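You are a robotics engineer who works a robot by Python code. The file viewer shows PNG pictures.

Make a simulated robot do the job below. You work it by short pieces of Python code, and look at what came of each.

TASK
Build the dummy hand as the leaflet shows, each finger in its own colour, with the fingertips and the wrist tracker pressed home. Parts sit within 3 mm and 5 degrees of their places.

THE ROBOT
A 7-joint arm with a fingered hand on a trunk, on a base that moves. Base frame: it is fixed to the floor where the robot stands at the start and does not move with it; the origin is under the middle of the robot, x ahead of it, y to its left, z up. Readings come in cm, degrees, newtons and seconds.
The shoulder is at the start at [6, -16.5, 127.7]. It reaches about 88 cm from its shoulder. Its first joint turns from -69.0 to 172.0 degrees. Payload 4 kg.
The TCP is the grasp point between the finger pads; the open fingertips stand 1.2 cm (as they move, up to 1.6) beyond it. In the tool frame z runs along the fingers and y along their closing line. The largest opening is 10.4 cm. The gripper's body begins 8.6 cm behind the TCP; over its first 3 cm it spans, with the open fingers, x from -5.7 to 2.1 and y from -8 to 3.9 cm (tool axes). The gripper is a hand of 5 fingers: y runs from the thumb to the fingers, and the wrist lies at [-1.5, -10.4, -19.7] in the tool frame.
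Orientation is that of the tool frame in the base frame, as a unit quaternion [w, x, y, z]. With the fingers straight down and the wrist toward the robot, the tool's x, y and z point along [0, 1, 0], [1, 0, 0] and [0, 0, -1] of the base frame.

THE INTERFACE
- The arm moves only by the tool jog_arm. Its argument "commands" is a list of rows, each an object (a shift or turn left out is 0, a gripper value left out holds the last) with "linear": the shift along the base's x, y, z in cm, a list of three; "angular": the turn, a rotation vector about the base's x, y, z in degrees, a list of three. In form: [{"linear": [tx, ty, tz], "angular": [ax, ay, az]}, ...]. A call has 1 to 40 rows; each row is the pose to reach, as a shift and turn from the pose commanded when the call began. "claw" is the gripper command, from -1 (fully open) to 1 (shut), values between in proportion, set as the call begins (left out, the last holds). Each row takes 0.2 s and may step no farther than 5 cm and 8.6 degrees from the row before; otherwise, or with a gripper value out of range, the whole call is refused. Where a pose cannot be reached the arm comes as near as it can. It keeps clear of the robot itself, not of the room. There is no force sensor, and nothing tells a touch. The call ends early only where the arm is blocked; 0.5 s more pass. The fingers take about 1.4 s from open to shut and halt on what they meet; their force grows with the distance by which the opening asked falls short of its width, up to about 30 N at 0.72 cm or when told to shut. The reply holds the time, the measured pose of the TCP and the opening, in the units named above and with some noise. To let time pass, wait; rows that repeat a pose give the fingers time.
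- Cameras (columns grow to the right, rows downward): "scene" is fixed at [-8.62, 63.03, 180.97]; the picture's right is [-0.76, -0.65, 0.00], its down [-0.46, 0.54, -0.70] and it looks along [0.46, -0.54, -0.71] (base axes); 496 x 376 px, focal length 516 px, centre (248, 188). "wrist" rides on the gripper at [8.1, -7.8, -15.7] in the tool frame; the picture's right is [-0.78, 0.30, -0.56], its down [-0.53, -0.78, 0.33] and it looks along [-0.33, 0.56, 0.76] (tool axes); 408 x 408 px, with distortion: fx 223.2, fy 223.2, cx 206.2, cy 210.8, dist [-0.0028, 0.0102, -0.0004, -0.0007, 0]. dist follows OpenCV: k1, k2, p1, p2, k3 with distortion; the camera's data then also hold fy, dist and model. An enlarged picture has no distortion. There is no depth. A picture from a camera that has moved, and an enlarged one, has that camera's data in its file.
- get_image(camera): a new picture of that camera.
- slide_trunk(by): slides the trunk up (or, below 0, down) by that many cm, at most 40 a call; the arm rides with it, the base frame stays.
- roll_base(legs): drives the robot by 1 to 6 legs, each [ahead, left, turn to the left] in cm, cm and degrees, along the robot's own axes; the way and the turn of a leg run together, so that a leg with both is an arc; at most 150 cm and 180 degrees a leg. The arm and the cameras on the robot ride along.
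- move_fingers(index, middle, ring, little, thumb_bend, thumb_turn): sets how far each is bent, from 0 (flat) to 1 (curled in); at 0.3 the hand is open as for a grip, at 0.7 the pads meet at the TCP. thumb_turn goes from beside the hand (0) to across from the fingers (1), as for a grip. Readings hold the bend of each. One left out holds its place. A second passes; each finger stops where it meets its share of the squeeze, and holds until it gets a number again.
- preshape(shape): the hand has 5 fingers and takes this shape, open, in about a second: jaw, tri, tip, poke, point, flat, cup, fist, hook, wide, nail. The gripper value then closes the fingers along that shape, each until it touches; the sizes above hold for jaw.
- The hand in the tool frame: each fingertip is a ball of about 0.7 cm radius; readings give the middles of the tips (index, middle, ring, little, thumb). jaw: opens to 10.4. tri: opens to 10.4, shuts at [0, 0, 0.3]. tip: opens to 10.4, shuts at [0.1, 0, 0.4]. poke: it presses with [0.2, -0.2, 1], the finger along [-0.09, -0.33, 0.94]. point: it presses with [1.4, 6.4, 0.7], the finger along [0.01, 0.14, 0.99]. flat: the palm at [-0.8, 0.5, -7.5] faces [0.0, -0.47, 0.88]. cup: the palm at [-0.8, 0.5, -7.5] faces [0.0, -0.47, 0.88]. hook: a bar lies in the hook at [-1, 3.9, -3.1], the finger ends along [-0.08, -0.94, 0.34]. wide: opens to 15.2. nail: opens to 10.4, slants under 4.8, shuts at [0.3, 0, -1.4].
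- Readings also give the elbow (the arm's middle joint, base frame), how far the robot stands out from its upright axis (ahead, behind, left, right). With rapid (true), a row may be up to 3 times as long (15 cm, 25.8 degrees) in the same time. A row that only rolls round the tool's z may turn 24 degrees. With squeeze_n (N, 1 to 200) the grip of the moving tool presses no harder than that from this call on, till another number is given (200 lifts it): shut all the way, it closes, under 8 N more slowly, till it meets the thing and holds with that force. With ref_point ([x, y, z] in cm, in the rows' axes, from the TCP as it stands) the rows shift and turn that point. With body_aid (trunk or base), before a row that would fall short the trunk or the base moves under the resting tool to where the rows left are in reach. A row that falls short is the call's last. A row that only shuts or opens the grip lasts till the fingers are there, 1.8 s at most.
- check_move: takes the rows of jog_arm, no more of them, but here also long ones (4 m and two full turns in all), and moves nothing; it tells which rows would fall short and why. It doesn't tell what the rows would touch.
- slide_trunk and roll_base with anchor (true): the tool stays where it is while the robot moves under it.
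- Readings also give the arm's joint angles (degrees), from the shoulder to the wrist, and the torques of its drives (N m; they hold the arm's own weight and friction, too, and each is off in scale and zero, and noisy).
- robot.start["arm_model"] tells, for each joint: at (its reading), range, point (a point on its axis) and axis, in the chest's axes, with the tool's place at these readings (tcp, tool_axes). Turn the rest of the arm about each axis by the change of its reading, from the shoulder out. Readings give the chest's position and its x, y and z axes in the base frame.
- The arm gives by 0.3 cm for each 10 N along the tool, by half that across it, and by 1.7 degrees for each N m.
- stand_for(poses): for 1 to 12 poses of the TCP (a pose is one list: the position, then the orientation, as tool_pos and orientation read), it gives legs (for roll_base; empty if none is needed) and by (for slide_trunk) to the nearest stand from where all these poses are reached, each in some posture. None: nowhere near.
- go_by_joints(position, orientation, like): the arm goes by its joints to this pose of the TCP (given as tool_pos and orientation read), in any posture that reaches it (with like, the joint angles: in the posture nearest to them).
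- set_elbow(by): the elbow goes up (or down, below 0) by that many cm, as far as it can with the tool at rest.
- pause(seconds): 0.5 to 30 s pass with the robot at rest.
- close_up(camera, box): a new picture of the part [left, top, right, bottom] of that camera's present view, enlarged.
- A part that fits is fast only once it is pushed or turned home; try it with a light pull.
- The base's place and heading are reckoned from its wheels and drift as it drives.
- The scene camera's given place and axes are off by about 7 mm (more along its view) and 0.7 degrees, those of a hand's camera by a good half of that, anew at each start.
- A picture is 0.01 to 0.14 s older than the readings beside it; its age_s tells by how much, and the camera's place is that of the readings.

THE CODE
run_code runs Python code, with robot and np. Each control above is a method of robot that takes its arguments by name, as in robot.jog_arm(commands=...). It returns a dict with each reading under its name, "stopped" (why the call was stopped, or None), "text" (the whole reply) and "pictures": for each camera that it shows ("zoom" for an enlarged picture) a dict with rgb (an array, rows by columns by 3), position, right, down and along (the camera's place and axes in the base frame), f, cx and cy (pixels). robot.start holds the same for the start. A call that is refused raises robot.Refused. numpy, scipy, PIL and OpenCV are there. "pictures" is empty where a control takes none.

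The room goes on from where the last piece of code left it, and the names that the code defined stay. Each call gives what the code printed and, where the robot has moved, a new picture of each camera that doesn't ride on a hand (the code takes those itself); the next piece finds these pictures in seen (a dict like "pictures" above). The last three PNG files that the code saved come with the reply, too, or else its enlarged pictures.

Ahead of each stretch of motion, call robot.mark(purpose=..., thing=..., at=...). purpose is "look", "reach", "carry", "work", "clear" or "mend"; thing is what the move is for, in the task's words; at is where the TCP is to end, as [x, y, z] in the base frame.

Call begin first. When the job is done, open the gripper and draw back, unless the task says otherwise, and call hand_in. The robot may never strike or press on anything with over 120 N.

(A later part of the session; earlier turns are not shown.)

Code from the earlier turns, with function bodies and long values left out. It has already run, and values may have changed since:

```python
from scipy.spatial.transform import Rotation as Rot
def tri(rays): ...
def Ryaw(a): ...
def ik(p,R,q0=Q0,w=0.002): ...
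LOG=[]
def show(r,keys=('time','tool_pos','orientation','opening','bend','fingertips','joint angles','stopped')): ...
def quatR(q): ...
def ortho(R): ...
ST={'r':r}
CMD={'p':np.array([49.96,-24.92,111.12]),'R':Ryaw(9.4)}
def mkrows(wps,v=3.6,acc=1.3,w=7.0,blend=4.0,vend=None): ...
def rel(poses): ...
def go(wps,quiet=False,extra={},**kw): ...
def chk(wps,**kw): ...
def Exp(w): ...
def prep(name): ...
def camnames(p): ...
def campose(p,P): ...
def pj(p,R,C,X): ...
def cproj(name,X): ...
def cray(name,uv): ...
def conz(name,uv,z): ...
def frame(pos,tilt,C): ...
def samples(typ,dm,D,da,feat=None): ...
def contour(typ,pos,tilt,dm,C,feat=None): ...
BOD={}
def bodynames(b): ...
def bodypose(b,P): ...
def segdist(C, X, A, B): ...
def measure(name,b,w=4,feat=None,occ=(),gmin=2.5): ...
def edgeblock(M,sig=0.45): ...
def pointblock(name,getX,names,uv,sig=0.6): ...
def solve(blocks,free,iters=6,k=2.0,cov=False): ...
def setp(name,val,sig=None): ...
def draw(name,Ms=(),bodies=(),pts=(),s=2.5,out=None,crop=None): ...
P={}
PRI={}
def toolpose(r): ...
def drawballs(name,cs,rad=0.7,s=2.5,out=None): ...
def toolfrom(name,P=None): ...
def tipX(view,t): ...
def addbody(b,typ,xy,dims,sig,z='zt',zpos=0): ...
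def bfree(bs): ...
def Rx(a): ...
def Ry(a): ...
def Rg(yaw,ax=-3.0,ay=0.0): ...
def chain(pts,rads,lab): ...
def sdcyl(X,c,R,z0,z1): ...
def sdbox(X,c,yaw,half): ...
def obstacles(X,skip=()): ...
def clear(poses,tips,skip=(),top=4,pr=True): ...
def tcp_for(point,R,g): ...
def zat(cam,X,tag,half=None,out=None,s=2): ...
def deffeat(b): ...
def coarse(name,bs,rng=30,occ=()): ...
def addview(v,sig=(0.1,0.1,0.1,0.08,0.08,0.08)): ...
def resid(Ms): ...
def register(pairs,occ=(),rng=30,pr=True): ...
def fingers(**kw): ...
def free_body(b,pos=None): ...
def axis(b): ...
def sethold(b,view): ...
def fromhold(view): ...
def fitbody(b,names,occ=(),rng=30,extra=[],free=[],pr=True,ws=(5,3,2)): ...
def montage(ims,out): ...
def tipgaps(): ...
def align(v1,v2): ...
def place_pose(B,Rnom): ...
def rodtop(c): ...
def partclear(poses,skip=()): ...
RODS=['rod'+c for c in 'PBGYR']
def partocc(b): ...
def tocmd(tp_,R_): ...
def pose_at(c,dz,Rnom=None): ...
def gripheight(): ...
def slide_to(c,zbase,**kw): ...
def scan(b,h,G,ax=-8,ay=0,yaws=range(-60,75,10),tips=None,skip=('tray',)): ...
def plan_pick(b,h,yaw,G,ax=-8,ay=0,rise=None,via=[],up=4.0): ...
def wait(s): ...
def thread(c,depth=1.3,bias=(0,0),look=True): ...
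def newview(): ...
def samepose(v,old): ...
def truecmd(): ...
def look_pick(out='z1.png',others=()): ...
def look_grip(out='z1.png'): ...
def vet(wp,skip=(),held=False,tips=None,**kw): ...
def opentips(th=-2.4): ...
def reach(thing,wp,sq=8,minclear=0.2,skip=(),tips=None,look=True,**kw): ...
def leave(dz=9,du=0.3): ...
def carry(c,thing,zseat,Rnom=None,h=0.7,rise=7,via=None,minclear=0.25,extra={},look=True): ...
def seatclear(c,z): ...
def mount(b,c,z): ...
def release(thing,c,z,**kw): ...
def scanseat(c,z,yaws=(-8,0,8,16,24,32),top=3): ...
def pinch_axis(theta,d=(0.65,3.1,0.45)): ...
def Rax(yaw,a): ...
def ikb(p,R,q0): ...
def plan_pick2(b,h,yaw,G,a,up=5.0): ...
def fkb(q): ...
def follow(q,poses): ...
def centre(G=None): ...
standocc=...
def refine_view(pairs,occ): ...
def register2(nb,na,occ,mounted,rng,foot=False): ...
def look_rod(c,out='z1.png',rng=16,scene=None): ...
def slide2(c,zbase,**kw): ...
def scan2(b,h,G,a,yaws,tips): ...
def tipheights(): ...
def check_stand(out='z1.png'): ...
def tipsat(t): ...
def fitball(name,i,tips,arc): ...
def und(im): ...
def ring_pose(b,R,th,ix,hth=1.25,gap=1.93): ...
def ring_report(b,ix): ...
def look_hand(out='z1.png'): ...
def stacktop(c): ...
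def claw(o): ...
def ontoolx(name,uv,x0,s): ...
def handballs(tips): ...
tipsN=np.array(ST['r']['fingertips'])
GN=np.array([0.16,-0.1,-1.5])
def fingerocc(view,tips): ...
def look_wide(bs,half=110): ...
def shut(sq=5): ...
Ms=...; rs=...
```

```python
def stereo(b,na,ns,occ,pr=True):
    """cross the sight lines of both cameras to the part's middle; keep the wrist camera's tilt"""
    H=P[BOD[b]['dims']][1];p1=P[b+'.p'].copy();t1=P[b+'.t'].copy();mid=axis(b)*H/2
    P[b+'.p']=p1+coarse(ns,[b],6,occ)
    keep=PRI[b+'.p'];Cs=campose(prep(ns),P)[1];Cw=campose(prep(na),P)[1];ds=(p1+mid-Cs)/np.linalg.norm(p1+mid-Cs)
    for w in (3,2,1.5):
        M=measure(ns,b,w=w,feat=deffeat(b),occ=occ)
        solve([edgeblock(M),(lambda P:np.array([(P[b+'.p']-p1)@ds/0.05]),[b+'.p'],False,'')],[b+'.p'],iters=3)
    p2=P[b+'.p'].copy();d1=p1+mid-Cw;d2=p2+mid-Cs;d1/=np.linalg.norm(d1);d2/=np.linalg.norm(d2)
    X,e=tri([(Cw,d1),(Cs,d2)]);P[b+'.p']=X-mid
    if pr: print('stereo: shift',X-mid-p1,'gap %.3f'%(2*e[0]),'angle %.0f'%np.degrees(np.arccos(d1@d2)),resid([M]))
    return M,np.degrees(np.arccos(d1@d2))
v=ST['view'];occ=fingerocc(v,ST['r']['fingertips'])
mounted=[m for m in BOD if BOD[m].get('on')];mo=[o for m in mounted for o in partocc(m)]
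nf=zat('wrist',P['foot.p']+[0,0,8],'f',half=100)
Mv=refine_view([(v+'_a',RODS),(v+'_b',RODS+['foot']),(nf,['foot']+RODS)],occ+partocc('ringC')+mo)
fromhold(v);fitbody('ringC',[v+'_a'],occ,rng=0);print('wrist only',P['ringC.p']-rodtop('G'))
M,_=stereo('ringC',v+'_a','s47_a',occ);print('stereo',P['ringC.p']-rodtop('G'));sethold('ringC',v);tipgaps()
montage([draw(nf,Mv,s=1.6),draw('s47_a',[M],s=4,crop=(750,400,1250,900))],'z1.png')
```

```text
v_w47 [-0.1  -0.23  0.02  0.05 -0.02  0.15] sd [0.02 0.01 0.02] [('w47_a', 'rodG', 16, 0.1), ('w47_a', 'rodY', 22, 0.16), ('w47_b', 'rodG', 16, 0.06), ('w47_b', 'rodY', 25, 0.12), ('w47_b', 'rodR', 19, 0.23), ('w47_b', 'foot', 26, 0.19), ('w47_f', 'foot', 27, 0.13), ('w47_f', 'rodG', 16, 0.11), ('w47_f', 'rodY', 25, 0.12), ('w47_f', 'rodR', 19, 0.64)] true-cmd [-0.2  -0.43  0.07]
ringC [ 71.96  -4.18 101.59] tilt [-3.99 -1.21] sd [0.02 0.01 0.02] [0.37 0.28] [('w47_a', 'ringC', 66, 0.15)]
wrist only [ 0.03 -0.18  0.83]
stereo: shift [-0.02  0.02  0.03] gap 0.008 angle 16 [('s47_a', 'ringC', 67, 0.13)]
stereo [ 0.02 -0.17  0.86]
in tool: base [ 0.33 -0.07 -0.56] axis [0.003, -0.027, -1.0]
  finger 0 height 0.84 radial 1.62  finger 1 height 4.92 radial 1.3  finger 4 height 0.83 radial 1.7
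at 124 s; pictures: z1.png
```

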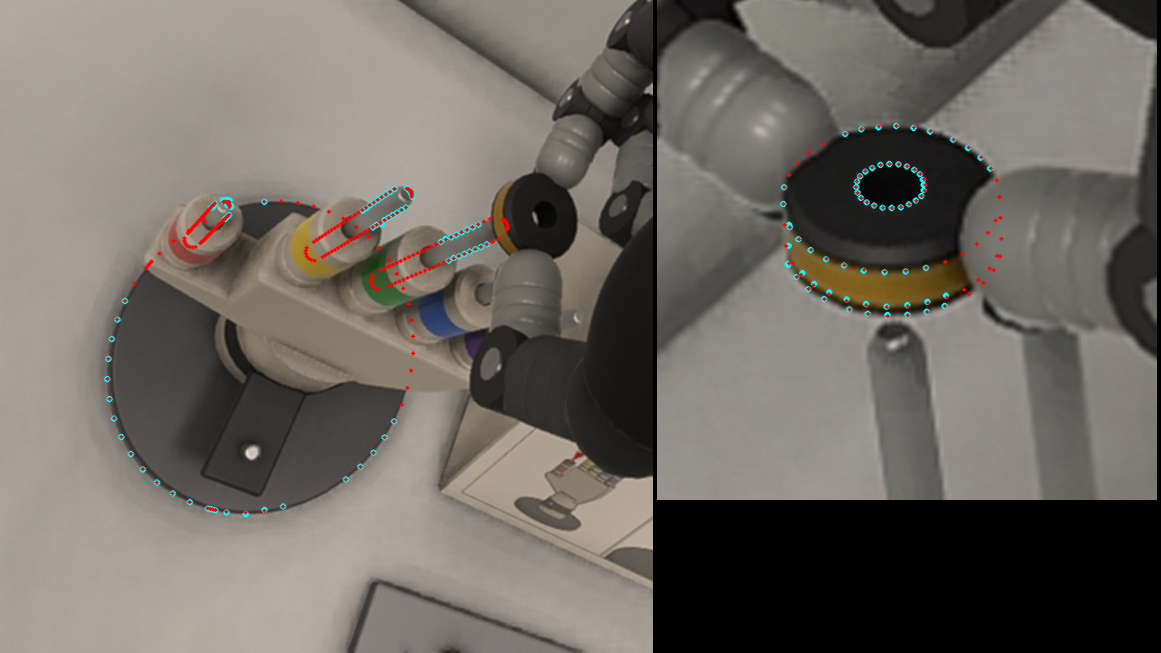

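```python
def look_rod(c,out='z1.png',rng=14,scene=None):
    if scene is None: scene=c!='R'
    b=ST['hold'][0];v=newview()
    fromhold(v);ctr=(P[b+'.p']+axis(b)*P[BOD[b]['dims']][1]/2)
    na=zat('wrist',ctr+[0,0,-1.0],'a',half=45);nf=zat('wrist',P['foot.p']+[0,2 if c=='R' else 0,7.5],'f',half=100)
    occ=fingerocc(v,ST['r']['fingertips']);mounted=[m for m in BOD if BOD[m].get('on')]
    o2=occ+partocc(b);mo=[o for m in mounted for o in partocc(m)];vn='v_'+v
    d=coarse(nf,RODS+mounted+['foot'],rng,o2,sig=0.12);P[vn]=P[vn]-np.r_[d,0,0,0]
    for w in (4,2.5,2):
        Mr=[measure(n,r_,w=w,occ=o2+mo) for n in (nf,na) for r_ in RODS]+[measure(nf,'foot',w=w,occ=o2+mo+standocc)]
        Mm=[measure(n,m,w=w,feat=('sil','b0','b1') if BOD[m]['typ']!='tip' else ('sil','top'),occ=o2+[o for m2 in mounted if BOD[m2]['on']!=BOD[m]['on'] for o in partocc(m2)]) for n in (nf,na) for m in mounted]
        Mr=[M for M in Mr if (M['wt']>0).sum()>3];Mm=[M for M in Mm if (M['wt']>0).sum()>6]
        sd=solve([edgeblock(M,0.35) for M in Mr]+[edgeblock(M,1.5) for M in Mm],[vn]+[m+'.p' for m in mounted],iters=3)
    rs=resid(Mr);print(vn,'sd',sd[vn][:3],'n',sum(x[2] for x in rs),'worst',sorted(rs,key=lambda x:-x[3]*(x[2]>8))[:2])
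    fromhold(v);Ms=fitbody(b,[na],occ,pr=False);print('wrist only',P[b+'.p']-rodtop(c),resid(Ms))
    ims=[draw(na,Ms+Mr,s=1.5)]
    if scene:
        ns=zat('scene',(ctr+rodtop(c))/2+[0,0,-1],'a');p1=P[b+'.p'].copy()
        M,ang=stereo(b,na,ns,occ)
        good=(M['wt']>0).sum()>25 and resid([M])[0][3]<0.4 and np.linalg.norm(P[b+'.p']-p1)<0.25
        P[b+'.p']=p1+(P[b+'.p']-p1)*(min(0.7,(ang/20)**2) if good else 0)
        Msr=[measure(ns,r_,w=2,occ=o2+mo) for r_ in RODS]
        print('scene rods',[x[2:] for x in resid(Msr)],'used' if good else 'NOT used');ims.append(draw(ns,[M]+Msr,s=2.2,crop=(300,110,790,722)))
    else: ims.append(draw(nf,Mr,s=1.5))
    sethold(b,v);tipgaps()
    print('true-cmd',truecmd(),' BASE-RODTOP',P[b+'.p']-rodtop(c),'tilt',P[b+'.t'])
    if out: montage(ims,out)
def hover(c,dz=0.3):
    go([pose_at(c,dz,ST['Rnom'])],v=0.4,w=2.5,acc=0.4);look_rod(c)
hover('G')
```

```text
t 124.5 rows 3 pos [72.01, -3.97, 100.38] err [-0.21 -0.09 -0.05] rerr [-0.04  0.    0.14] q [32.5, 37.1, -15.4, 100.9, 33.7, -87.1, 20.0] trunk [-77.2, 13.8] 
   tips [[0.27, 1.53, -1.44], [-0.91, -0.38, -5.34], [-2.34, -0.59, -6.1], [-3.58, -0.76, -6.72], [0.25, -1.83, -1.45]] [0.73, 0.97, 0.99, 1.0, 0.5, 1.0]
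v_w48 sd [0.02 0.01 0.02] n 113 worst [('w48_f', 'foot', 28, 0.22), ('w48_f', 'rodR', 15, 0.2)]
wrist only [-0.02  0.15  0.23] [('w48_a', 'ringC', 64, 0.14)]
stereo: shift [-0.07  0.04  0.11] gap 0.029 angle 17 [('s48_a', 'ringC', 64, 0.18)]
scene rods [(8, 0.05), (12, 0.08), (15, 0.12), (29, 0.08)] used
in tool: base [ 0.37 -0.1  -0.61] axis [0.0, -0.02, -1.0]
  finger 0 height 0.8 radial 1.65  finger 1 height 4.73 radial 1.29  finger 4 height 0.87 radial 1.71
true-cmd [-0.22 -0.3   0.02]  BASE-RODTOP [-0.07  0.17  0.3 ] tilt [0.28 0.06]
at 125 s; pictures: scene, z1.png
```

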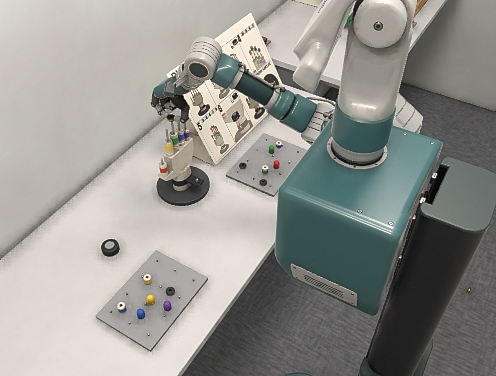

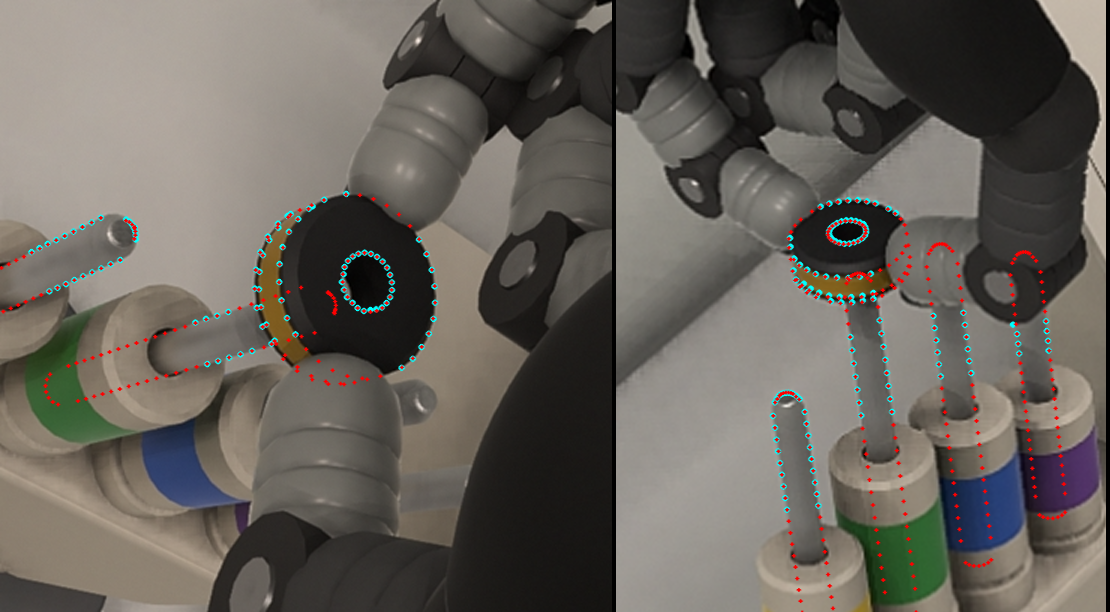

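```python
TYP=np.array([-0.22,-0.27,0.05])
def tocmd(tp_,R_):
    a,Rt=toolfrom(ST['view']+'_full',P);off=0.45*(a-CMD['p'])+0.55*TYP
    return tp_-off,R_@Rt.T@CMD['R']
hover('G',0.06)
```

```text
t 125.1 rows 2 pos [72.16, -4.2, 100.17] err [-0.12 -0.13 -0.01] rerr [-0.1   0.28 -0.06] q [32.3, 37.2, -15.3, 100.7, 33.7, -86.6, 19.8] trunk [-77.2, 13.8] 
   tips [[0.27, 1.53, -1.44], [-0.91, -0.38, -5.34], [-2.34, -0.59, -6.1], [-3.58, -0.76, -6.72], [0.25, -1.83, -1.45]] [0.73, 0.97, 0.99, 1.0, 0.5, 1.0]
v_w49 sd [0.02 0.01 0.01] n 128 worst [('w49_f', 'rodR', 17, 0.32), ('w49_f', 'foot', 29, 0.14)]
wrist only [0.01 0.01 0.04] [('w49_a', 'ringC', 66, 0.13)]
stereo: shift [-0.01  0.02  0.03] gap 0.017 angle 17 [('s49_a', 'ringC', 65, 0.19)]
scene rods [(6, 0.18), (10, 0.13), (14, 0.13), (29, 0.05)] used
in tool: base [ 0.38 -0.06 -0.57] axis [-0.001, -0.017, -1.0]
  finger 0 height 0.85 radial 1.61  finger 1 height 4.78 radial 1.3  finger 4 height 0.91 radial 1.76
true-cmd [-0.27 -0.27  0.09]  BASE-RODTOP [-0.    0.03  0.07] tilt [0.48 0.03]
at 125 s; pictures: scene, z1.png
```

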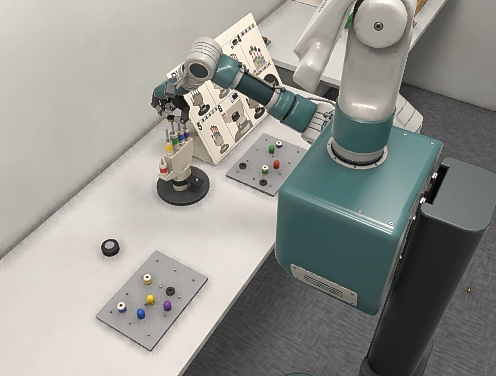

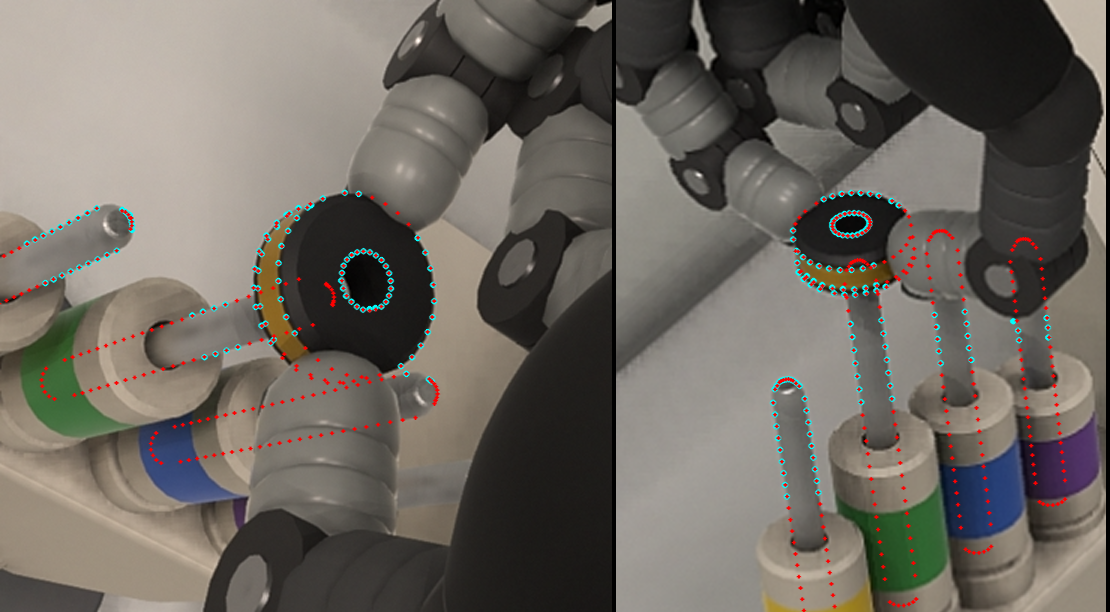

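```python
def lower(c,depth,slow=0.6):
    A=pose_at(c,-depth,ST['Rnom']);d=A[0]-CMD['p'];L=-d[2];zs=[]
    z=0
    while z<L-1e-6:
        z=min(L,z+(0.15 if z<slow else 0.35));zs.append(z)
    poses=[(CMD['p']+np.r_[d[:2]*min(1,z/0.3),-z],ortho(CMD['R']+(A[1]-CMD['R'])*min(1,z/0.3))) for z in zs]
    r=robot.jog_arm(commands=rel(poses));ST['r']=r;LOG.append({k:v for k,v in r.items() if k not in('pictures','text')})
    assert r['stopped'] is None,r['text']
    CMD['p'],CMD['R']=poses[-1];print('t',r['time'],'open',r['opening'],r['fingertips'][0],r['fingertips'][4])
lower('G',1.7);look_rod('G')
```

```text
t 127.0 open 1.74 [0.27, 1.53, -1.44] [0.25, -1.83, -1.45]
v_w50 sd [0.02 0.01 0.02] n 116 worst [('w50_f', 'rodR', 19, 0.29), ('w50_f', 'foot', 27, 0.13)]
wrist only [ 0.03  0.05 -1.71] [('w50_a', 'ringC', 64, 0.18)]
stereo: shift [-0.02  0.02  0.04] gap 0.000 angle 16 [('s50_a', 'ringC', 65, 0.23)]
scene rods [(15, 0.15), (2, 0.2), (29, 0.06)] used
in tool: base [ 0.39 -0.08 -0.58] axis [-0.008, -0.018, -1.0]
  finger 0 height 0.83 radial 1.63  finger 1 height 4.77 radial 1.28  finger 4 height 0.9 radial 1.74
true-cmd [-0.21 -0.21  0.06]  BASE-RODTOP [ 0.01  0.07 -1.69] tilt [-0.19 -0.31]
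at 127 s; pictures: scene, z1.png
```

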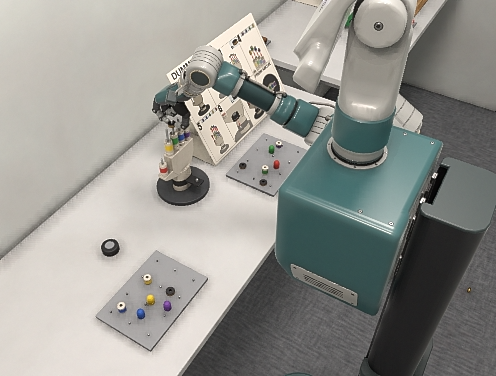

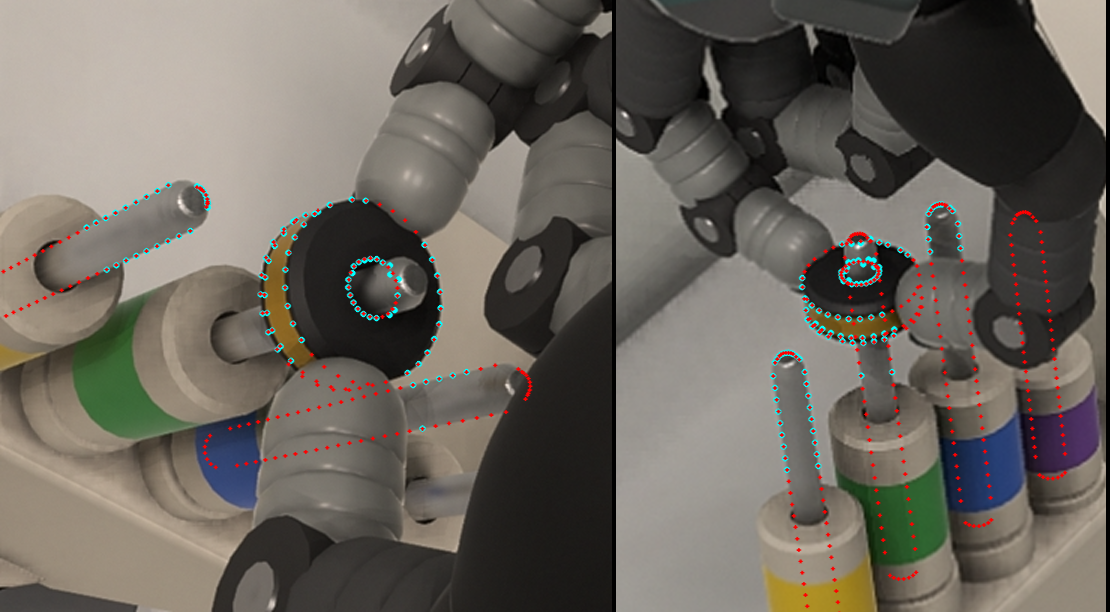

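```python
def letgo(thing,c,o=3.3):
    robot.mark(purpose='clear',thing=thing,at=[float(x) for x in CMD['p']+[0,0,4]])
    r=robot.jog_arm(commands=[{'linear':[0,0,0]}],claw=claw(o));ST['r']=r;LOG.append({k:v for k,v in r.items() if k not in('pictures','text')})
    print('t',r['time'],'open',r['opening'],r['fingertips'])
    mount(ST['hold'][0],c,stacktop(c))
letgo('joint ring for the middle finger','G')
check_stand()
pos,_=bodypose('ringD',P)
for y in range(32,50,3):
    R=Ryaw(y);tp=pos+[0,0,0.95]-R@GN;print(y,clear([(tp+[0,0,dz],R) for dz in (0,1,2.5)],ST['r']['fingertips'],skip=('ringD','tray'),pr=False)[:3])
```

```text
t 128.5 open 3.23 [[0.13, 2.33, -1.32], [-0.89, -0.43, -4.76], [-2.5, -0.66, -5.67], [-3.71, -0.71, -6.27], [0.16, -2.42, -1.45]]
[('rodP', 17, 1.13), ('rodB', 30, 0.14), ('rodG', 25, 0.09), ('rodY', 29, 0.07), ('rodR', 19, 0.12), ('greenL', 34, 0.2), ('purpleL', 28, 0.55), ('blueL', 28, 0.18), ('yellowL', 48, 0.19), ('ringC', 34, 0.98), ('redL', 48, 0.13)]
32 [('peg', (0.12, 'index')), ('yellowS', (1.05, 'index')), ('yellowT', (1.37, 'index'))]
35 [('peg', (0.24, 'index')), ('yellowT', (1.15, 'index')), ('yellowS', (1.23, 'index'))]
38 [('peg', (0.36, 'index')), ('yellowT', (0.92, 'index')), ('yellowS', (1.42, 'index'))]
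41 [('peg', (0.49, 'index')), ('yellowT', (0.7, 'index')), ('yellowS', (1.53, 'middle'))]
44 [('yellowT', (0.48, 'index')), ('peg', (0.61, 'index')), ('yellowS', (1.58, 'middle'))]
47 [('yellowT', (0.25, 'index')), ('peg', (0.74, 'index')), ('yellowS', (1.64, 'middle'))]
at 129 s; pictures: scene, z1.png
```

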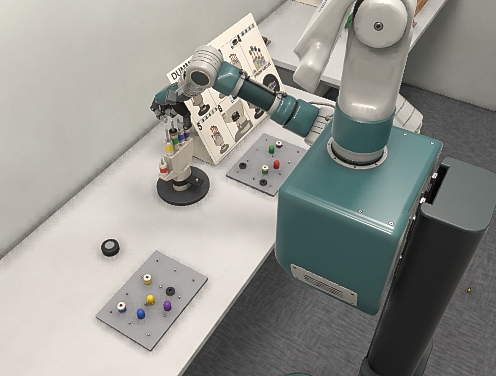

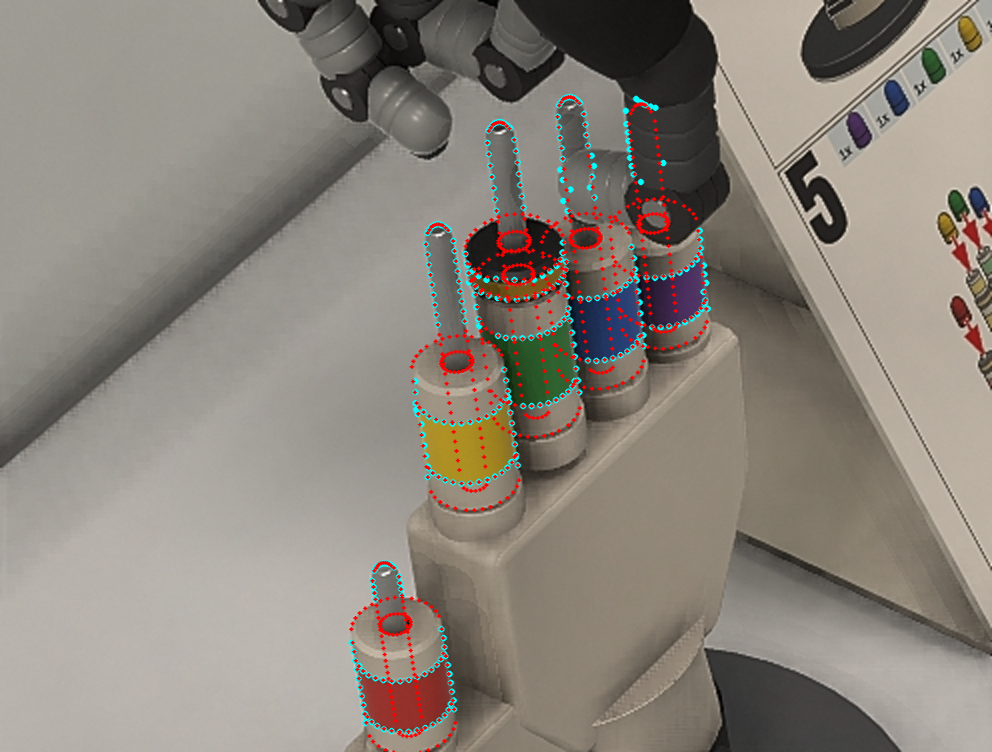

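```python
def tipmid():
    t=np.array(ST['r']['fingertips']);return (t[0]+t[4])/2
def look_tray(others,out='z1.png'):
    pk=ST['pick'];b=pk['b'];v=newview();occ=fingerocc(v,ST['r']['fingertips'])
    n=zat('wrist',pk['X']-[0,0,0.8],'a',half=45)
    pairs=[(n,[b])]
    if others:
        nw=zat('wrist',np.mean([bodypose(o,P)[0] for o in others],axis=0),'w',half=105);pairs.append((nw,list(others)))
    Ms=register(pairs,occ=occ,pr=False);print([x[1:] for x in resid(Ms)])
    a,Rt=toolfrom(n,P);pos,_=bodypose(b,P);m=a+Rt@tipmid()
    print('tips middle - part base',m-pos,'true-cmd',a-CMD['p']);tipheights();pk['d']=pos-m
    if out: draw(n,Ms,out=out,s=1.4)
def ring_down(press=0.12,side=0.08):
    d=ST['pick']['d']+[0,0,0.98-press]-CMD['R'][:,0]*side*[1,1,0];print('shift',d)
    go([(CMD['p']+d*[1,1,0.4],None),(CMD['p']+d,None)],v=0.3,acc=0.3,blend=0.05)
OFF=np.array([0.0,-0.3,0.13])
wp=[(CMD['p']+[0,0,4],None)]+plan_pick('ringD',1.5,42,GN,ax=0,up=7)
reach('joint ring for the index finger',wp,sq=5,tips=ST['r']['fingertips'],skip=('tray',),blend=[1.5,4],vend=(1.5,0.6),look=False)
look_tray(['yellowT','purpleT','blueT','blueS'])
```

```text
clear [('ringD', (0.57, 'thumb')), ('yellowT', (0.67, 'index')), ('peg', (0.74, 'index')), ('rodG', (0.91, 'middle')), ('rodB', (1.51, 'middle'))]
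18 every row is in reach
t 132.5 rows 18 pos [49.22, 22.29, 77.06] err [-0.35 -0.13  0.09] rerr [0.3  0.12 0.1 ] q [7.0, 20.5, -46.0, 105.4, 8.5, -59.4, 18.1] trunk [-77.2, 13.8] 
   tips [[0.13, 2.33, -1.32], [-0.89, -0.35, -4.69], [-2.49, -0.64, -5.51], [-3.59, -0.81, -6.23], [0.16, -2.42, -1.45]] [0.69, 0.93, 0.95, 0.96, 0.5, 1.0]
[('ringD', 79, 0.14), ('yellowT', 46, 0.13), ('purpleT', 46, 0.15), ('blueT', 46, 0.17), ('blueS', 88, 0.16)]
tips middle - part base [-0.05 -0.03  1.48] true-cmd [-0.1  -0.35  0.22]
tip centres over tray [1.43, 4.78, 1.53]
at 133 s; pictures: scene, z1.png
```

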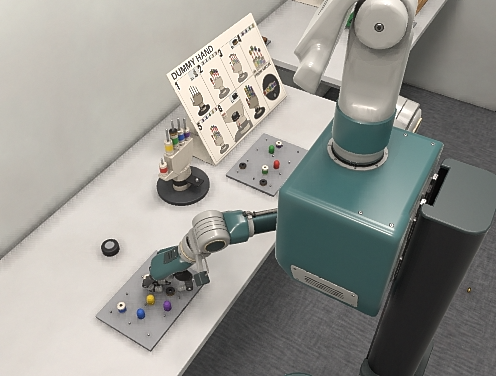

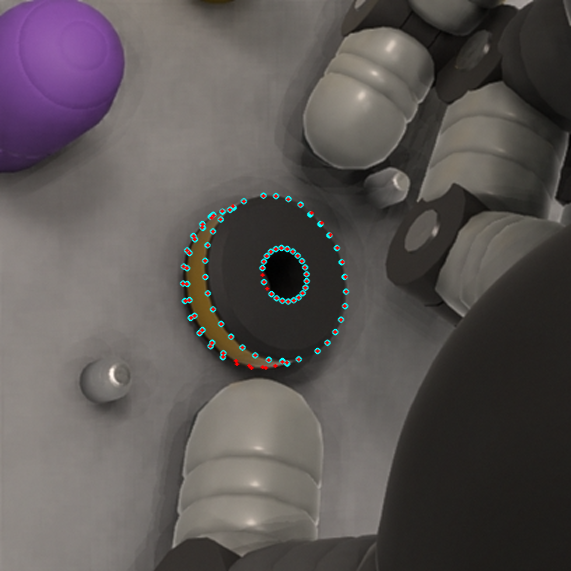

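```python
ring_down();look_tray(['yellowT','purpleT','blueT','blueS'],out=None);print(ST['r']['joint torques'])
assert np.abs(ST['pick']['d'][:2]).max()<0.25 and -ST['pick']['d'][2]<1.08
shut();look_grip()
```

```text
shift [ 0.1  -0.03 -0.62]
t 133.4 rows 3 pos [49.48, 22.38, 76.42] err [-0.19 -0.02  0.07] rerr [ 0.1  -0.05  0.1 ] q [7.1, 20.2, -46.1, 104.0, 8.4, -58.3, 18.0] trunk [-77.2, 13.8] 
   tips [[0.23, 2.31, -1.37], [-0.89, -0.35, -4.69], [-2.49, -0.64, -5.51], [-3.59, -0.81, -6.23], [0.16, -2.42, -1.45]] [0.69, 0.93, 0.95, 0.96, 0.5, 1.0]
[('ringD', 85, 0.16), ('yellowT', 45, 0.13), ('purpleT', 46, 0.14), ('blueT', 46, 0.18), ('blueS', 88, 0.17)]
tips middle - part base [0.12 0.04 0.9 ] true-cmd [ 0.01 -0.28  0.24]
tip centres over tray [0.87, 4.17, 0.93]
[7.23, -0.69, 1.41, 6.7, -0.12, 0.67, -0.11]
t 134.9 open 1.56 [[0.29, 1.46, -1.3], [-0.87, -0.4, -5.26], [-2.47, -0.78, -5.99], [-3.66, -0.73, -6.57], [0.27, -1.68, -1.5]] None
ringD [49.44 22.26 77.11] tilt [1.29 0.65] sd [0.02 0.01 0.03] [0.34 0.36] [('w53_a', 'ringD', 60, 0.14)]
moved [0.05 0.08 0.01]
in tool: base [ 0.27 -0.08 -0.52] axis [-0.005, 0.029, -1.0]
  finger 0 height 0.82 radial 1.52  finger 1 height 4.73 radial 1.21  finger 4 height 0.93 radial 1.63
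at 135 s; pictures: scene, z1.png
```

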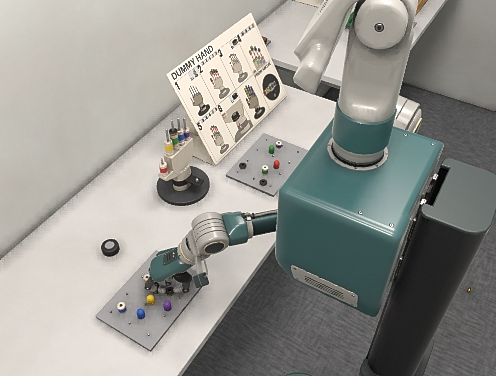

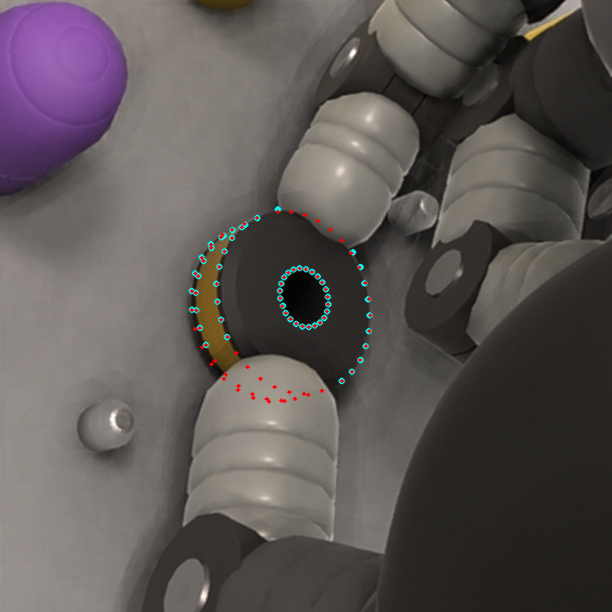

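```python
def carry(c,thing,zseat,Rnom=None,h=0.7,rise=7,via=None,minclear=0.25,extra={},look=True,acc=1.3,v=3.6):
    Rnom=Ryaw(8) if Rnom is None else Rnom;b=ST['hold'][0];ST['Rnom']=Rnom
    tp,Rp=place_pose(rodtop(c)+[0,0,h],Rnom);c0=CMD['p'].copy()
    d=(c0-tp)[:2];d=d/np.linalg.norm(d)
    top=max(tp[2]+2.5,place_pose(np.r_[0,0,ST.get('ztop',100.8)+1.5],Rnom)[0][2] if c!='P' and c0[1]<tp[1] else 0)
    if via is None: via=[(np.r_[tp[:2]+d*6-OFF[:2],top-0.5],Rp)]
    wp=[(c0+[0,0,rise],None)]+via+[(np.r_[(tp-OFF)[:2],top],Rp),(tp-OFF,Rp)]
    print('tool tilt',Rot.from_matrix(Rnom.T@Rp).as_rotvec(degrees=True))
    kw=dict(blend=[min(5,rise*0.6)]+[4]*len(via)+[1.3],vend=(1.2,0.5),acc=acc,v=v)
    m,ok=vet(wp,skip=(b,'tray'),held=True,**kw)
    seat=place_pose(np.r_[P['rod'+c+'.p'][:2],zseat],Rnom);print('at seat:',end='');clear([seat],ST['r']['fingertips'],skip=(b,),top=5)
    assert m>minclear and ok
    robot.mark(purpose='carry',thing=thing,at=[float(x) for x in seat[0]])
    go(wp,extra=extra,**kw)
    if look: look_rod(c,rng=16)
OFF=np.array([-0.12,-0.33,0.06])
carry('Y','joint ring for the index finger',rodtop('Y')[2]-1.3,Rnom=Ryaw(42),rise=7,h=0.6,acc=0.7)
```

```text
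tool tilt [-1.63 -0.26 -0.  ]
clear [('peg', (0.57, 'thumb')), ('yellowT', (0.68, 'index')), ('rodG', (0.97, 'thumb')), ('rodY', (1.2, 'index')), ('yellowS', (1.59, 'middle'))]
part clear [('rodY', 0.17), ('rodG', 1.01), ('peg', 1.26)]
20 every row is in reach
at seat:clear [('rodY', (0.54, 'index')), ('rodG', (0.56, 'middle')), ('ringC', (1.11, 'thumb')), ('greenL', (1.95, 'thumb')), ('rodB', (2.1, 'ring'))]
t 139.4 rows 20 pos [71.78, -1.52, 99.53] err [-0.18 -0.07 -0.07] rerr [ 0.09 -0.06  0.1 ] q [34.6, 43.2, -20.3, 94.5, 60.0, -74.7, -12.9] trunk [-77.2, 13.8] 
   tips [[0.29, 1.46, -1.3], [-0.87, -0.27, -5.68], [-2.53, -0.52, -6.42], [-3.67, -0.62, -6.91], [0.27, -1.68, -1.5]] [0.73, 1.0, 1.0, 1.0, 0.5, 1.0]
v_w54 sd [0.02 0.01 0.02] n 81 worst [('w54_f', 'rodR', 17, 0.18), ('w54_f', 'foot', 30, 0.16)]
wrist only [-0.15  0.06  0.51] [('w54_a', 'ringD', 64, 0.1)]
stereo: shift [-0.04  0.01  0.08] gap 0.032 angle 29 [('s54_a', 'ringD', 71, 0.24)]
scene rods [(7, 0.52), (3, 0.08), (10, 0.15), (14, 0.2), (18, 0.13)] used
in tool: base [ 0.3  -0.07 -0.54] axis [-0.015, 0.026, -1.0]
  finger 0 height 0.8 radial 1.51  finger 1 height 5.15 radial 1.14  finger 4 height 0.92 radial 1.63
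true-cmd [-0.29 -0.29  0.01]  BASE-RODTOP [-0.18  0.07  0.57] tilt [ 0.2  -0.68]
at 139 s; pictures: scene, z1.png
```

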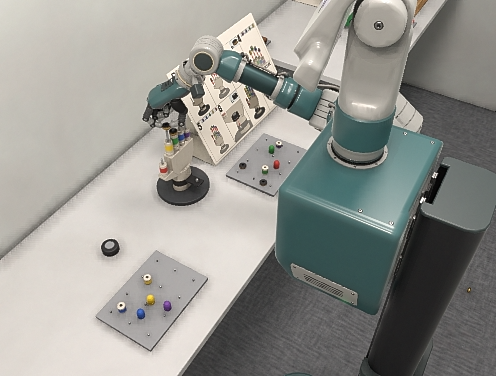

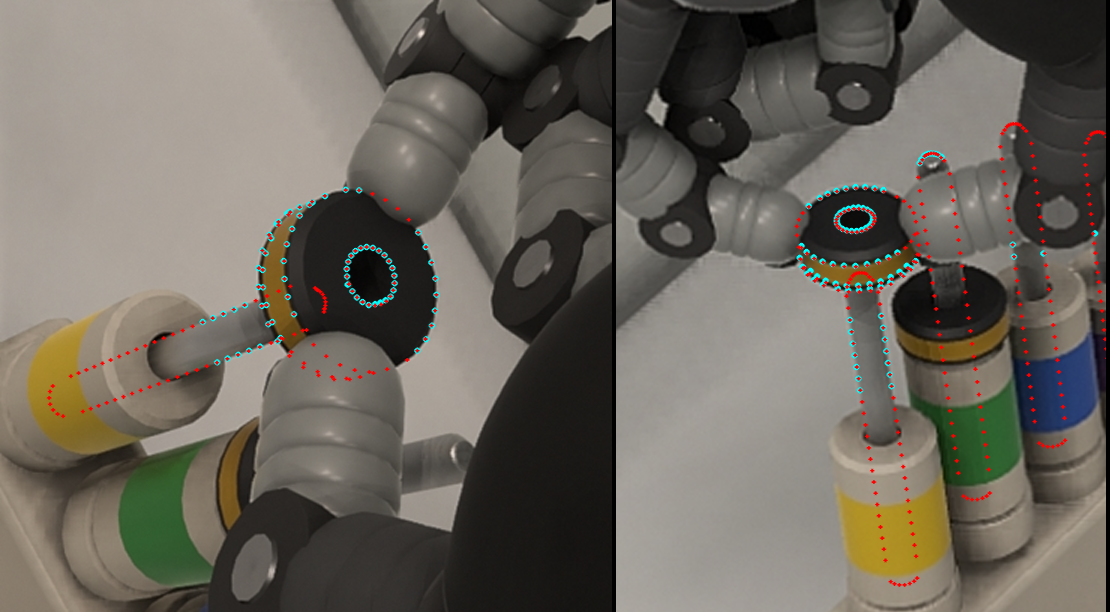

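```python
def offaxis(c): return np.hypot(*(P[ST['hold'][0]+'.p']-rodtop(c))[:2])
hover('Y',0.1)
if offaxis('Y')<0.09:
    lower('Y',1.4);look_rod('Y',out='z2.png')
```

```text
t 140.3 rows 2 pos [71.83, -1.56, 99.06] err [-0.28 -0.03 -0.05] rerr [-0.06  0.26  0.09] q [34.7, 43.0, -20.9, 94.1, 59.2, -74.5, -13.1] trunk [-77.2, 13.8] 
   tips [[0.29, 1.46, -1.3], [-0.87, -0.27, -5.68], [-2.53, -0.52, -6.42], [-3.67, -0.62, -6.91], [0.27, -1.68, -1.5]] [0.73, 1.0, 1.0, 1.0, 0.5, 1.0]
v_w55 sd [0.02 0.02 0.02] n 72 worst [('w55_f', 'foot', 30, 0.15), ('w55_f', 'rodP', 11, 0.07)]
wrist only [-0.03  0.    0.02] [('w55_a', 'ringD', 64, 0.11)]
stereo: shift [-0.03  0.01  0.08] gap 0.058 angle 28 [('s55_a', 'ringD', 71, 0.47)]
scene rods [(5, 0.52), (2, 0.12), (12, 0.16), (12, 0.22), (18, 0.12)] NOT used
in tool: base [ 0.27 -0.05 -0.48] axis [-0.014, 0.024, -1.0]
  finger 0 height 0.86 radial 1.49  finger 1 height 5.21 radial 1.12  finger 4 height 0.98 radial 1.66
true-cmd [-0.32 -0.27  0.02]  BASE-RODTOP [-0.03  0.    0.02] tilt [0.18 0.17]
t 141.9 open 1.55 [0.29, 1.46, -1.3] [0.23, -1.62, -1.52]
v_w56 sd [0.02 0.02 0.01] n 68 worst [('w56_f', 'rodP', 14, 0.62), ('w56_f', 'foot', 31, 0.12)]
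wrist only [-0.03 -0.06 -1.24] [('w56_a', 'ringD', 57, 0.16)]
stereo: shift [0.   0.   0.02] gap 0.035 angle 28 [('s56_a', 'ringD', 67, 0.25)]
scene rods [(3, 0.17), (21, 0.11), (2, 0.16), (19, 0.19)] used
in tool: base [ 0.24 -0.02 -0.48] axis [-0.002, 0.029, -1.0]
  finger 0 height 0.86 radial 1.46  finger 1 height 5.19 radial 1.17  finger 4 height 0.99 radial 1.63
true-cmd [-0.34 -0.32  0.2 ]  BASE-RODTOP [-0.03 -0.05 -1.22] tilt [-0.5   0.45]
at 142 s; pictures: scene, z1.png, z2.png
```

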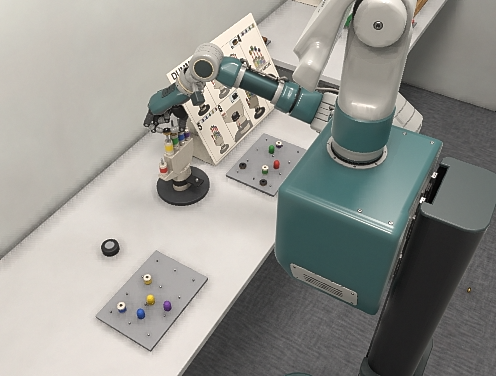

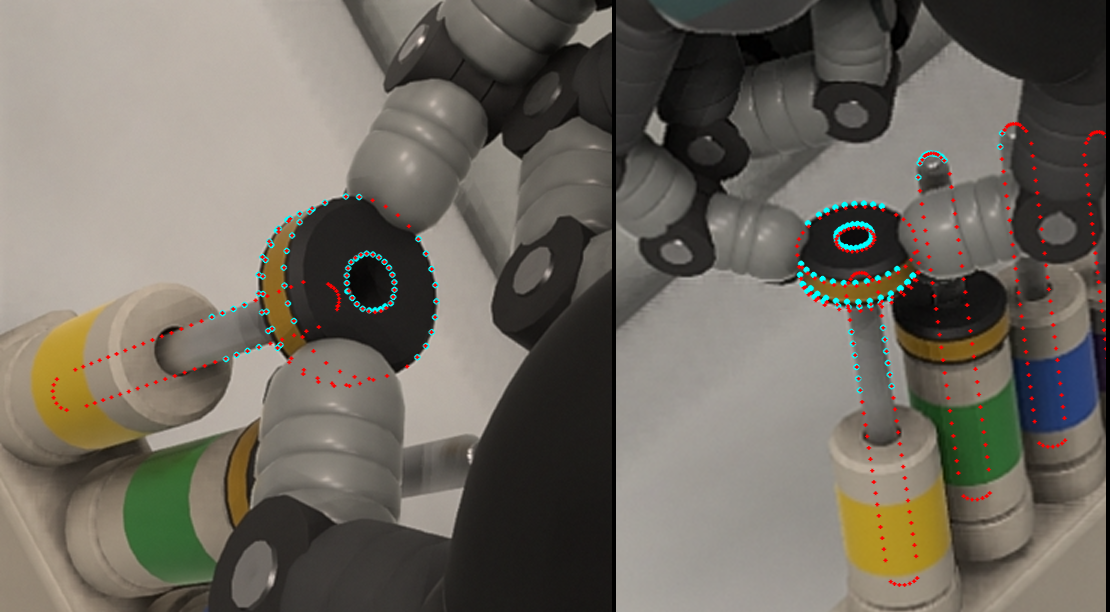

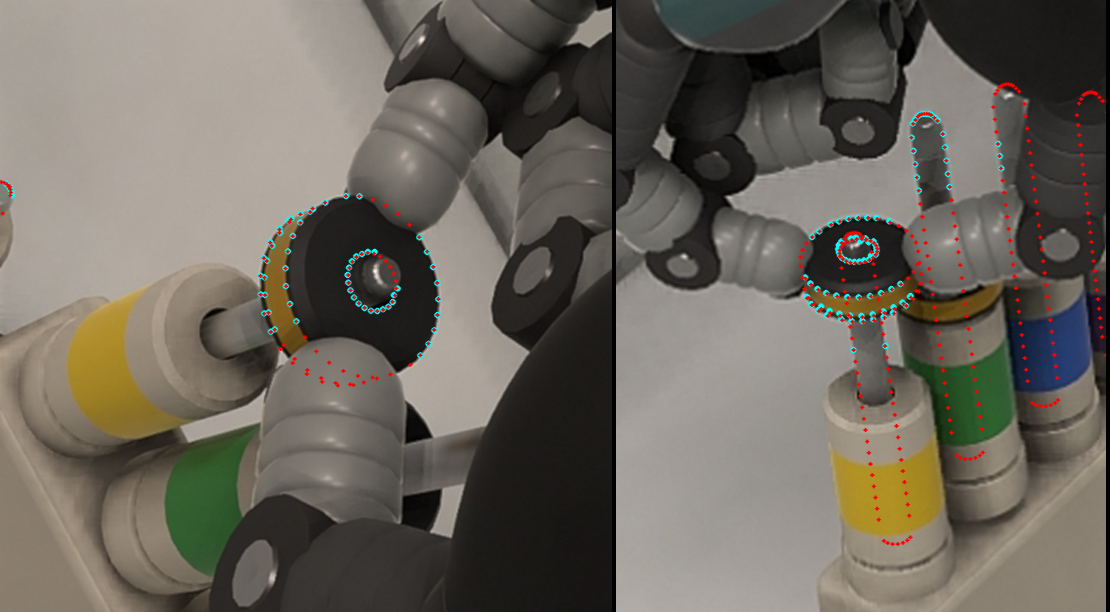

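```python
letgo('joint ring for the index finger','Y')
OFF=np.array([-0.17,-0.12,0.1])
wp=[(CMD['p']+[0,0,5],None),(np.array([66,-10,101.5]),Ryaw(20))]+plan_pick('ringA',1.5,-3,GN,ax=0,up=7)
reach('joint ring for the ring finger',wp,sq=5,tips=ST['r']['fingertips'],skip=('tray',),blend=[1.5,4,4],vend=(1.5,0.6),look=False)
look_tray(['ringB','greenS','redT'])
check_stand('z2.png')
```

```text
t 143.4 open 3.29 [[0.2, 2.39, -1.4], [-0.93, -0.41, -4.8], [-2.53, -0.66, -5.72], [-3.65, -0.91, -6.44], [0.2, -2.35, -1.52]]
clear [('ringA', (0.54, 'thumb')), ('rodG', (0.8, 'middle')), ('rodY', (1.07, 'middle')), ('greenS', (1.17, 'thumb')), ('peg', (1.44, 'thumb'))]
17 every row is in reach
t 147.2 rows 17 pos [63.75, -21.35, 76.96] err [-0.21  0.01 -0.04] rerr [0.17 0.32 0.16] q [-3.6, 43.3, -2.9, 86.6, 33.4, -46.2, 16.5] trunk [-77.2, 13.8] 
   tips [[0.2, 2.39, -1.4], [-0.91, -0.35, -4.72], [-2.57, -0.7, -5.49], [-3.59, -0.76, -6.25], [0.2, -2.35, -1.52]] [0.69, 0.93, 0.95, 0.96, 0.5, 1.0]
[('ringA', 75, 0.15), ('ringB', 85, 0.18), ('greenS', 87, 0.11), ('redT', 46, 0.14)]
tips middle - part base [0.08 0.07 1.51] true-cmd [-0.22 -0.08  0.15]
tip centres over tray [1.44, 4.77, 1.58]
[('rodP', 29, 0.13), ('rodB', 31, 0.1), ('rodG', 25, 0.14), ('rodY', 23, 0.08), ('rodR', 19, 0.17), ('greenL', 28, 0.15), ('purpleL', 28, 0.14), ('blueL', 30, 0.26), ('yellowL', 48, 0.41), ('ringC', 34, 0.79), ('ringD', 34, 0.26), ('redL', 48, 0.3)]
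at 147 s; pictures: scene, z1.png, z2.png
```

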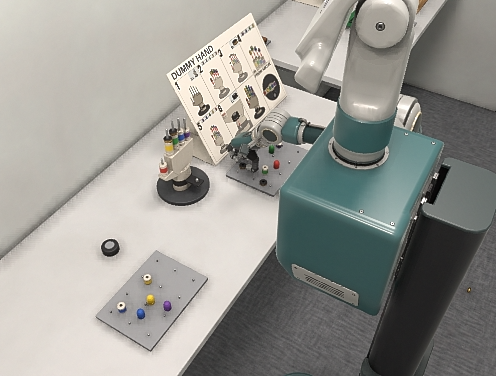

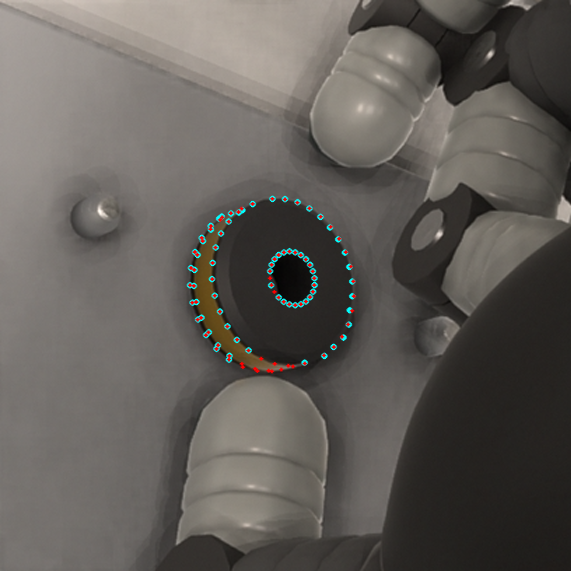

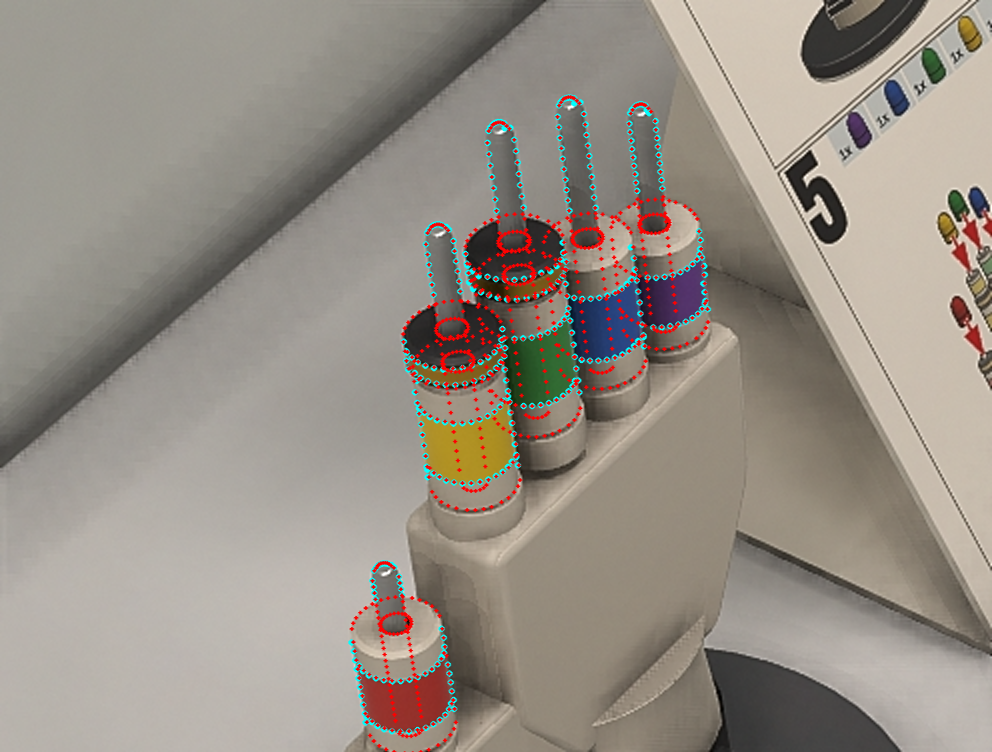

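```python
def ring_grip(others):
    ring_down(side=0.06);look_tray(others,out=None)
    assert np.abs(ST['pick']['d'][:2]).max()<0.25 and -ST['pick']['d'][2]<1.08
    shut();look_grip('z2.png')
    b,p,ax=ST['hold'];assert 1.3<ST['r']['opening']<2.0 and abs(ax[2])>0.99 and abs(p[0]-0.28)<0.25
ring_grip(['ringB','greenS','redT'])
OFF=np.array([-0.23,-0.26,0.06])
carry('B','joint ring for the ring finger',rodtop('B')[2]-1.7,rise=7,h=0.6,acc=0.7)
```

```text
shift [-0.08 -0.13 -0.65]
t 148.3 rows 3 pos [63.67, -21.56, 76.34] err [-0.21 -0.07 -0.01] rerr [0.09 0.24 0.16] q [-3.5, 43.0, -3.1, 85.5, 33.5, -45.2, 16.0] trunk [-77.2, 13.8] 
   tips [[0.2, 2.39, -1.4], [-0.91, -0.35, -4.72], [-2.57, -0.7, -5.49], [-3.59, -0.76, -6.25], [0.2, -2.35, -1.52]] [0.69, 0.93, 0.95, 0.96, 0.5, 1.0]
[('ringA', 86, 0.14), ('ringB', 86, 0.22), ('greenS', 88, 0.1), ('redT', 46, 0.13)]
tips middle - part base [ 0.02 -0.11  0.92] true-cmd [-0.2  -0.14  0.21]
tip centres over tray [0.85, 4.19, 0.99]
t 149.8 open 1.68 [[0.31, 1.44, -1.42], [-0.83, -0.44, -5.24], [-2.48, -0.64, -5.99], [-3.58, -0.86, -6.54], [0.33, -1.63, -1.48]] None
ringA [ 63.6  -21.23  77.16] tilt [ 1.88 -0.57] sd [0.02 0.02 0.03] [0.46 0.27] [('w59_a', 'ringA', 59, 0.21)]
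moved [-0.1   0.08  0.06]
in tool: base [ 0.39 -0.1  -0.59] axis [-0.009, 0.029, -1.0]
  finger 0 height 0.87 radial 1.52  finger 1 height 4.65 radial 1.27  finger 4 height 0.84 radial 1.55
tool tilt [-1.66 -0.52 -0.  ]
clear [('rodB', (1.14, 'thumb')), ('greenS', (1.29, 'thumb')), ('peg', (1.59, 'middle')), ('rodG', (1.88, 'thumb')), ('ringB', (3.31, 'thumb'))]
part clear [('rodB', 0.17), ('rodG', 1.04), ('peg', 1.32)]
17 every row is in reach
at seat:clear [('rodB', (0.48, 'thumb')), ('ringC', (1.54, 'thumb')), ('rodG', (1.82, 'thumb')), ('rodP', (1.9, 'thumb')), ('greenL', (2.25, 'thumb'))]
t 153.7 rows 17 pos [72.54, -6.45, 99.73] err [-0.12  0.03 -0.1 ] rerr [0.05 0.24 0.19] q [30.1, 43.3, -16.9, 101.2, 37.0, -79.4, 21.2] trunk [-77.2, 13.8] 
   tips [[0.31, 1.44, -1.42], [-0.92, -0.35, -5.68], [-2.52, -0.56, -6.33], [-3.74, -0.59, -7.09], [0.33, -1.63, -1.48]] [0.73, 1.0, 1.0, 1.0, 0.5, 1.0]
v_w60 sd [0.02 0.01 0.01] n 136 worst [('w60_f', 'rodY', 18, 0.29), ('w60_f', 'rodR', 19, 0.23)]
wrist only [0.03 0.   0.52] [('w60_a', 'ringA', 62, 0.09)]
stereo: shift [-0.1   0.07  0.16] gap 0.011 angle 16 [('s60_a', 'ringA', 62, 0.15)]
scene rods [(18, 0.06), (16, 0.09), (25, 0.05), (23, 0.09)] used
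in tool: base [ 0.4  -0.11 -0.65] axis [-0.016, 0.022, -1.0]
  finger 0 height 0.81 radial 1.54  finger 1 height 5.05 radial 1.29  finger 4 height 0.8 radial 1.54
true-cmd [-0.26 -0.22  0.02]  BASE-RODTOP [-0.04  0.05  0.62] tilt [-0.16 -0.53]
at 154 s; pictures: scene, z2.png, z1.png
```

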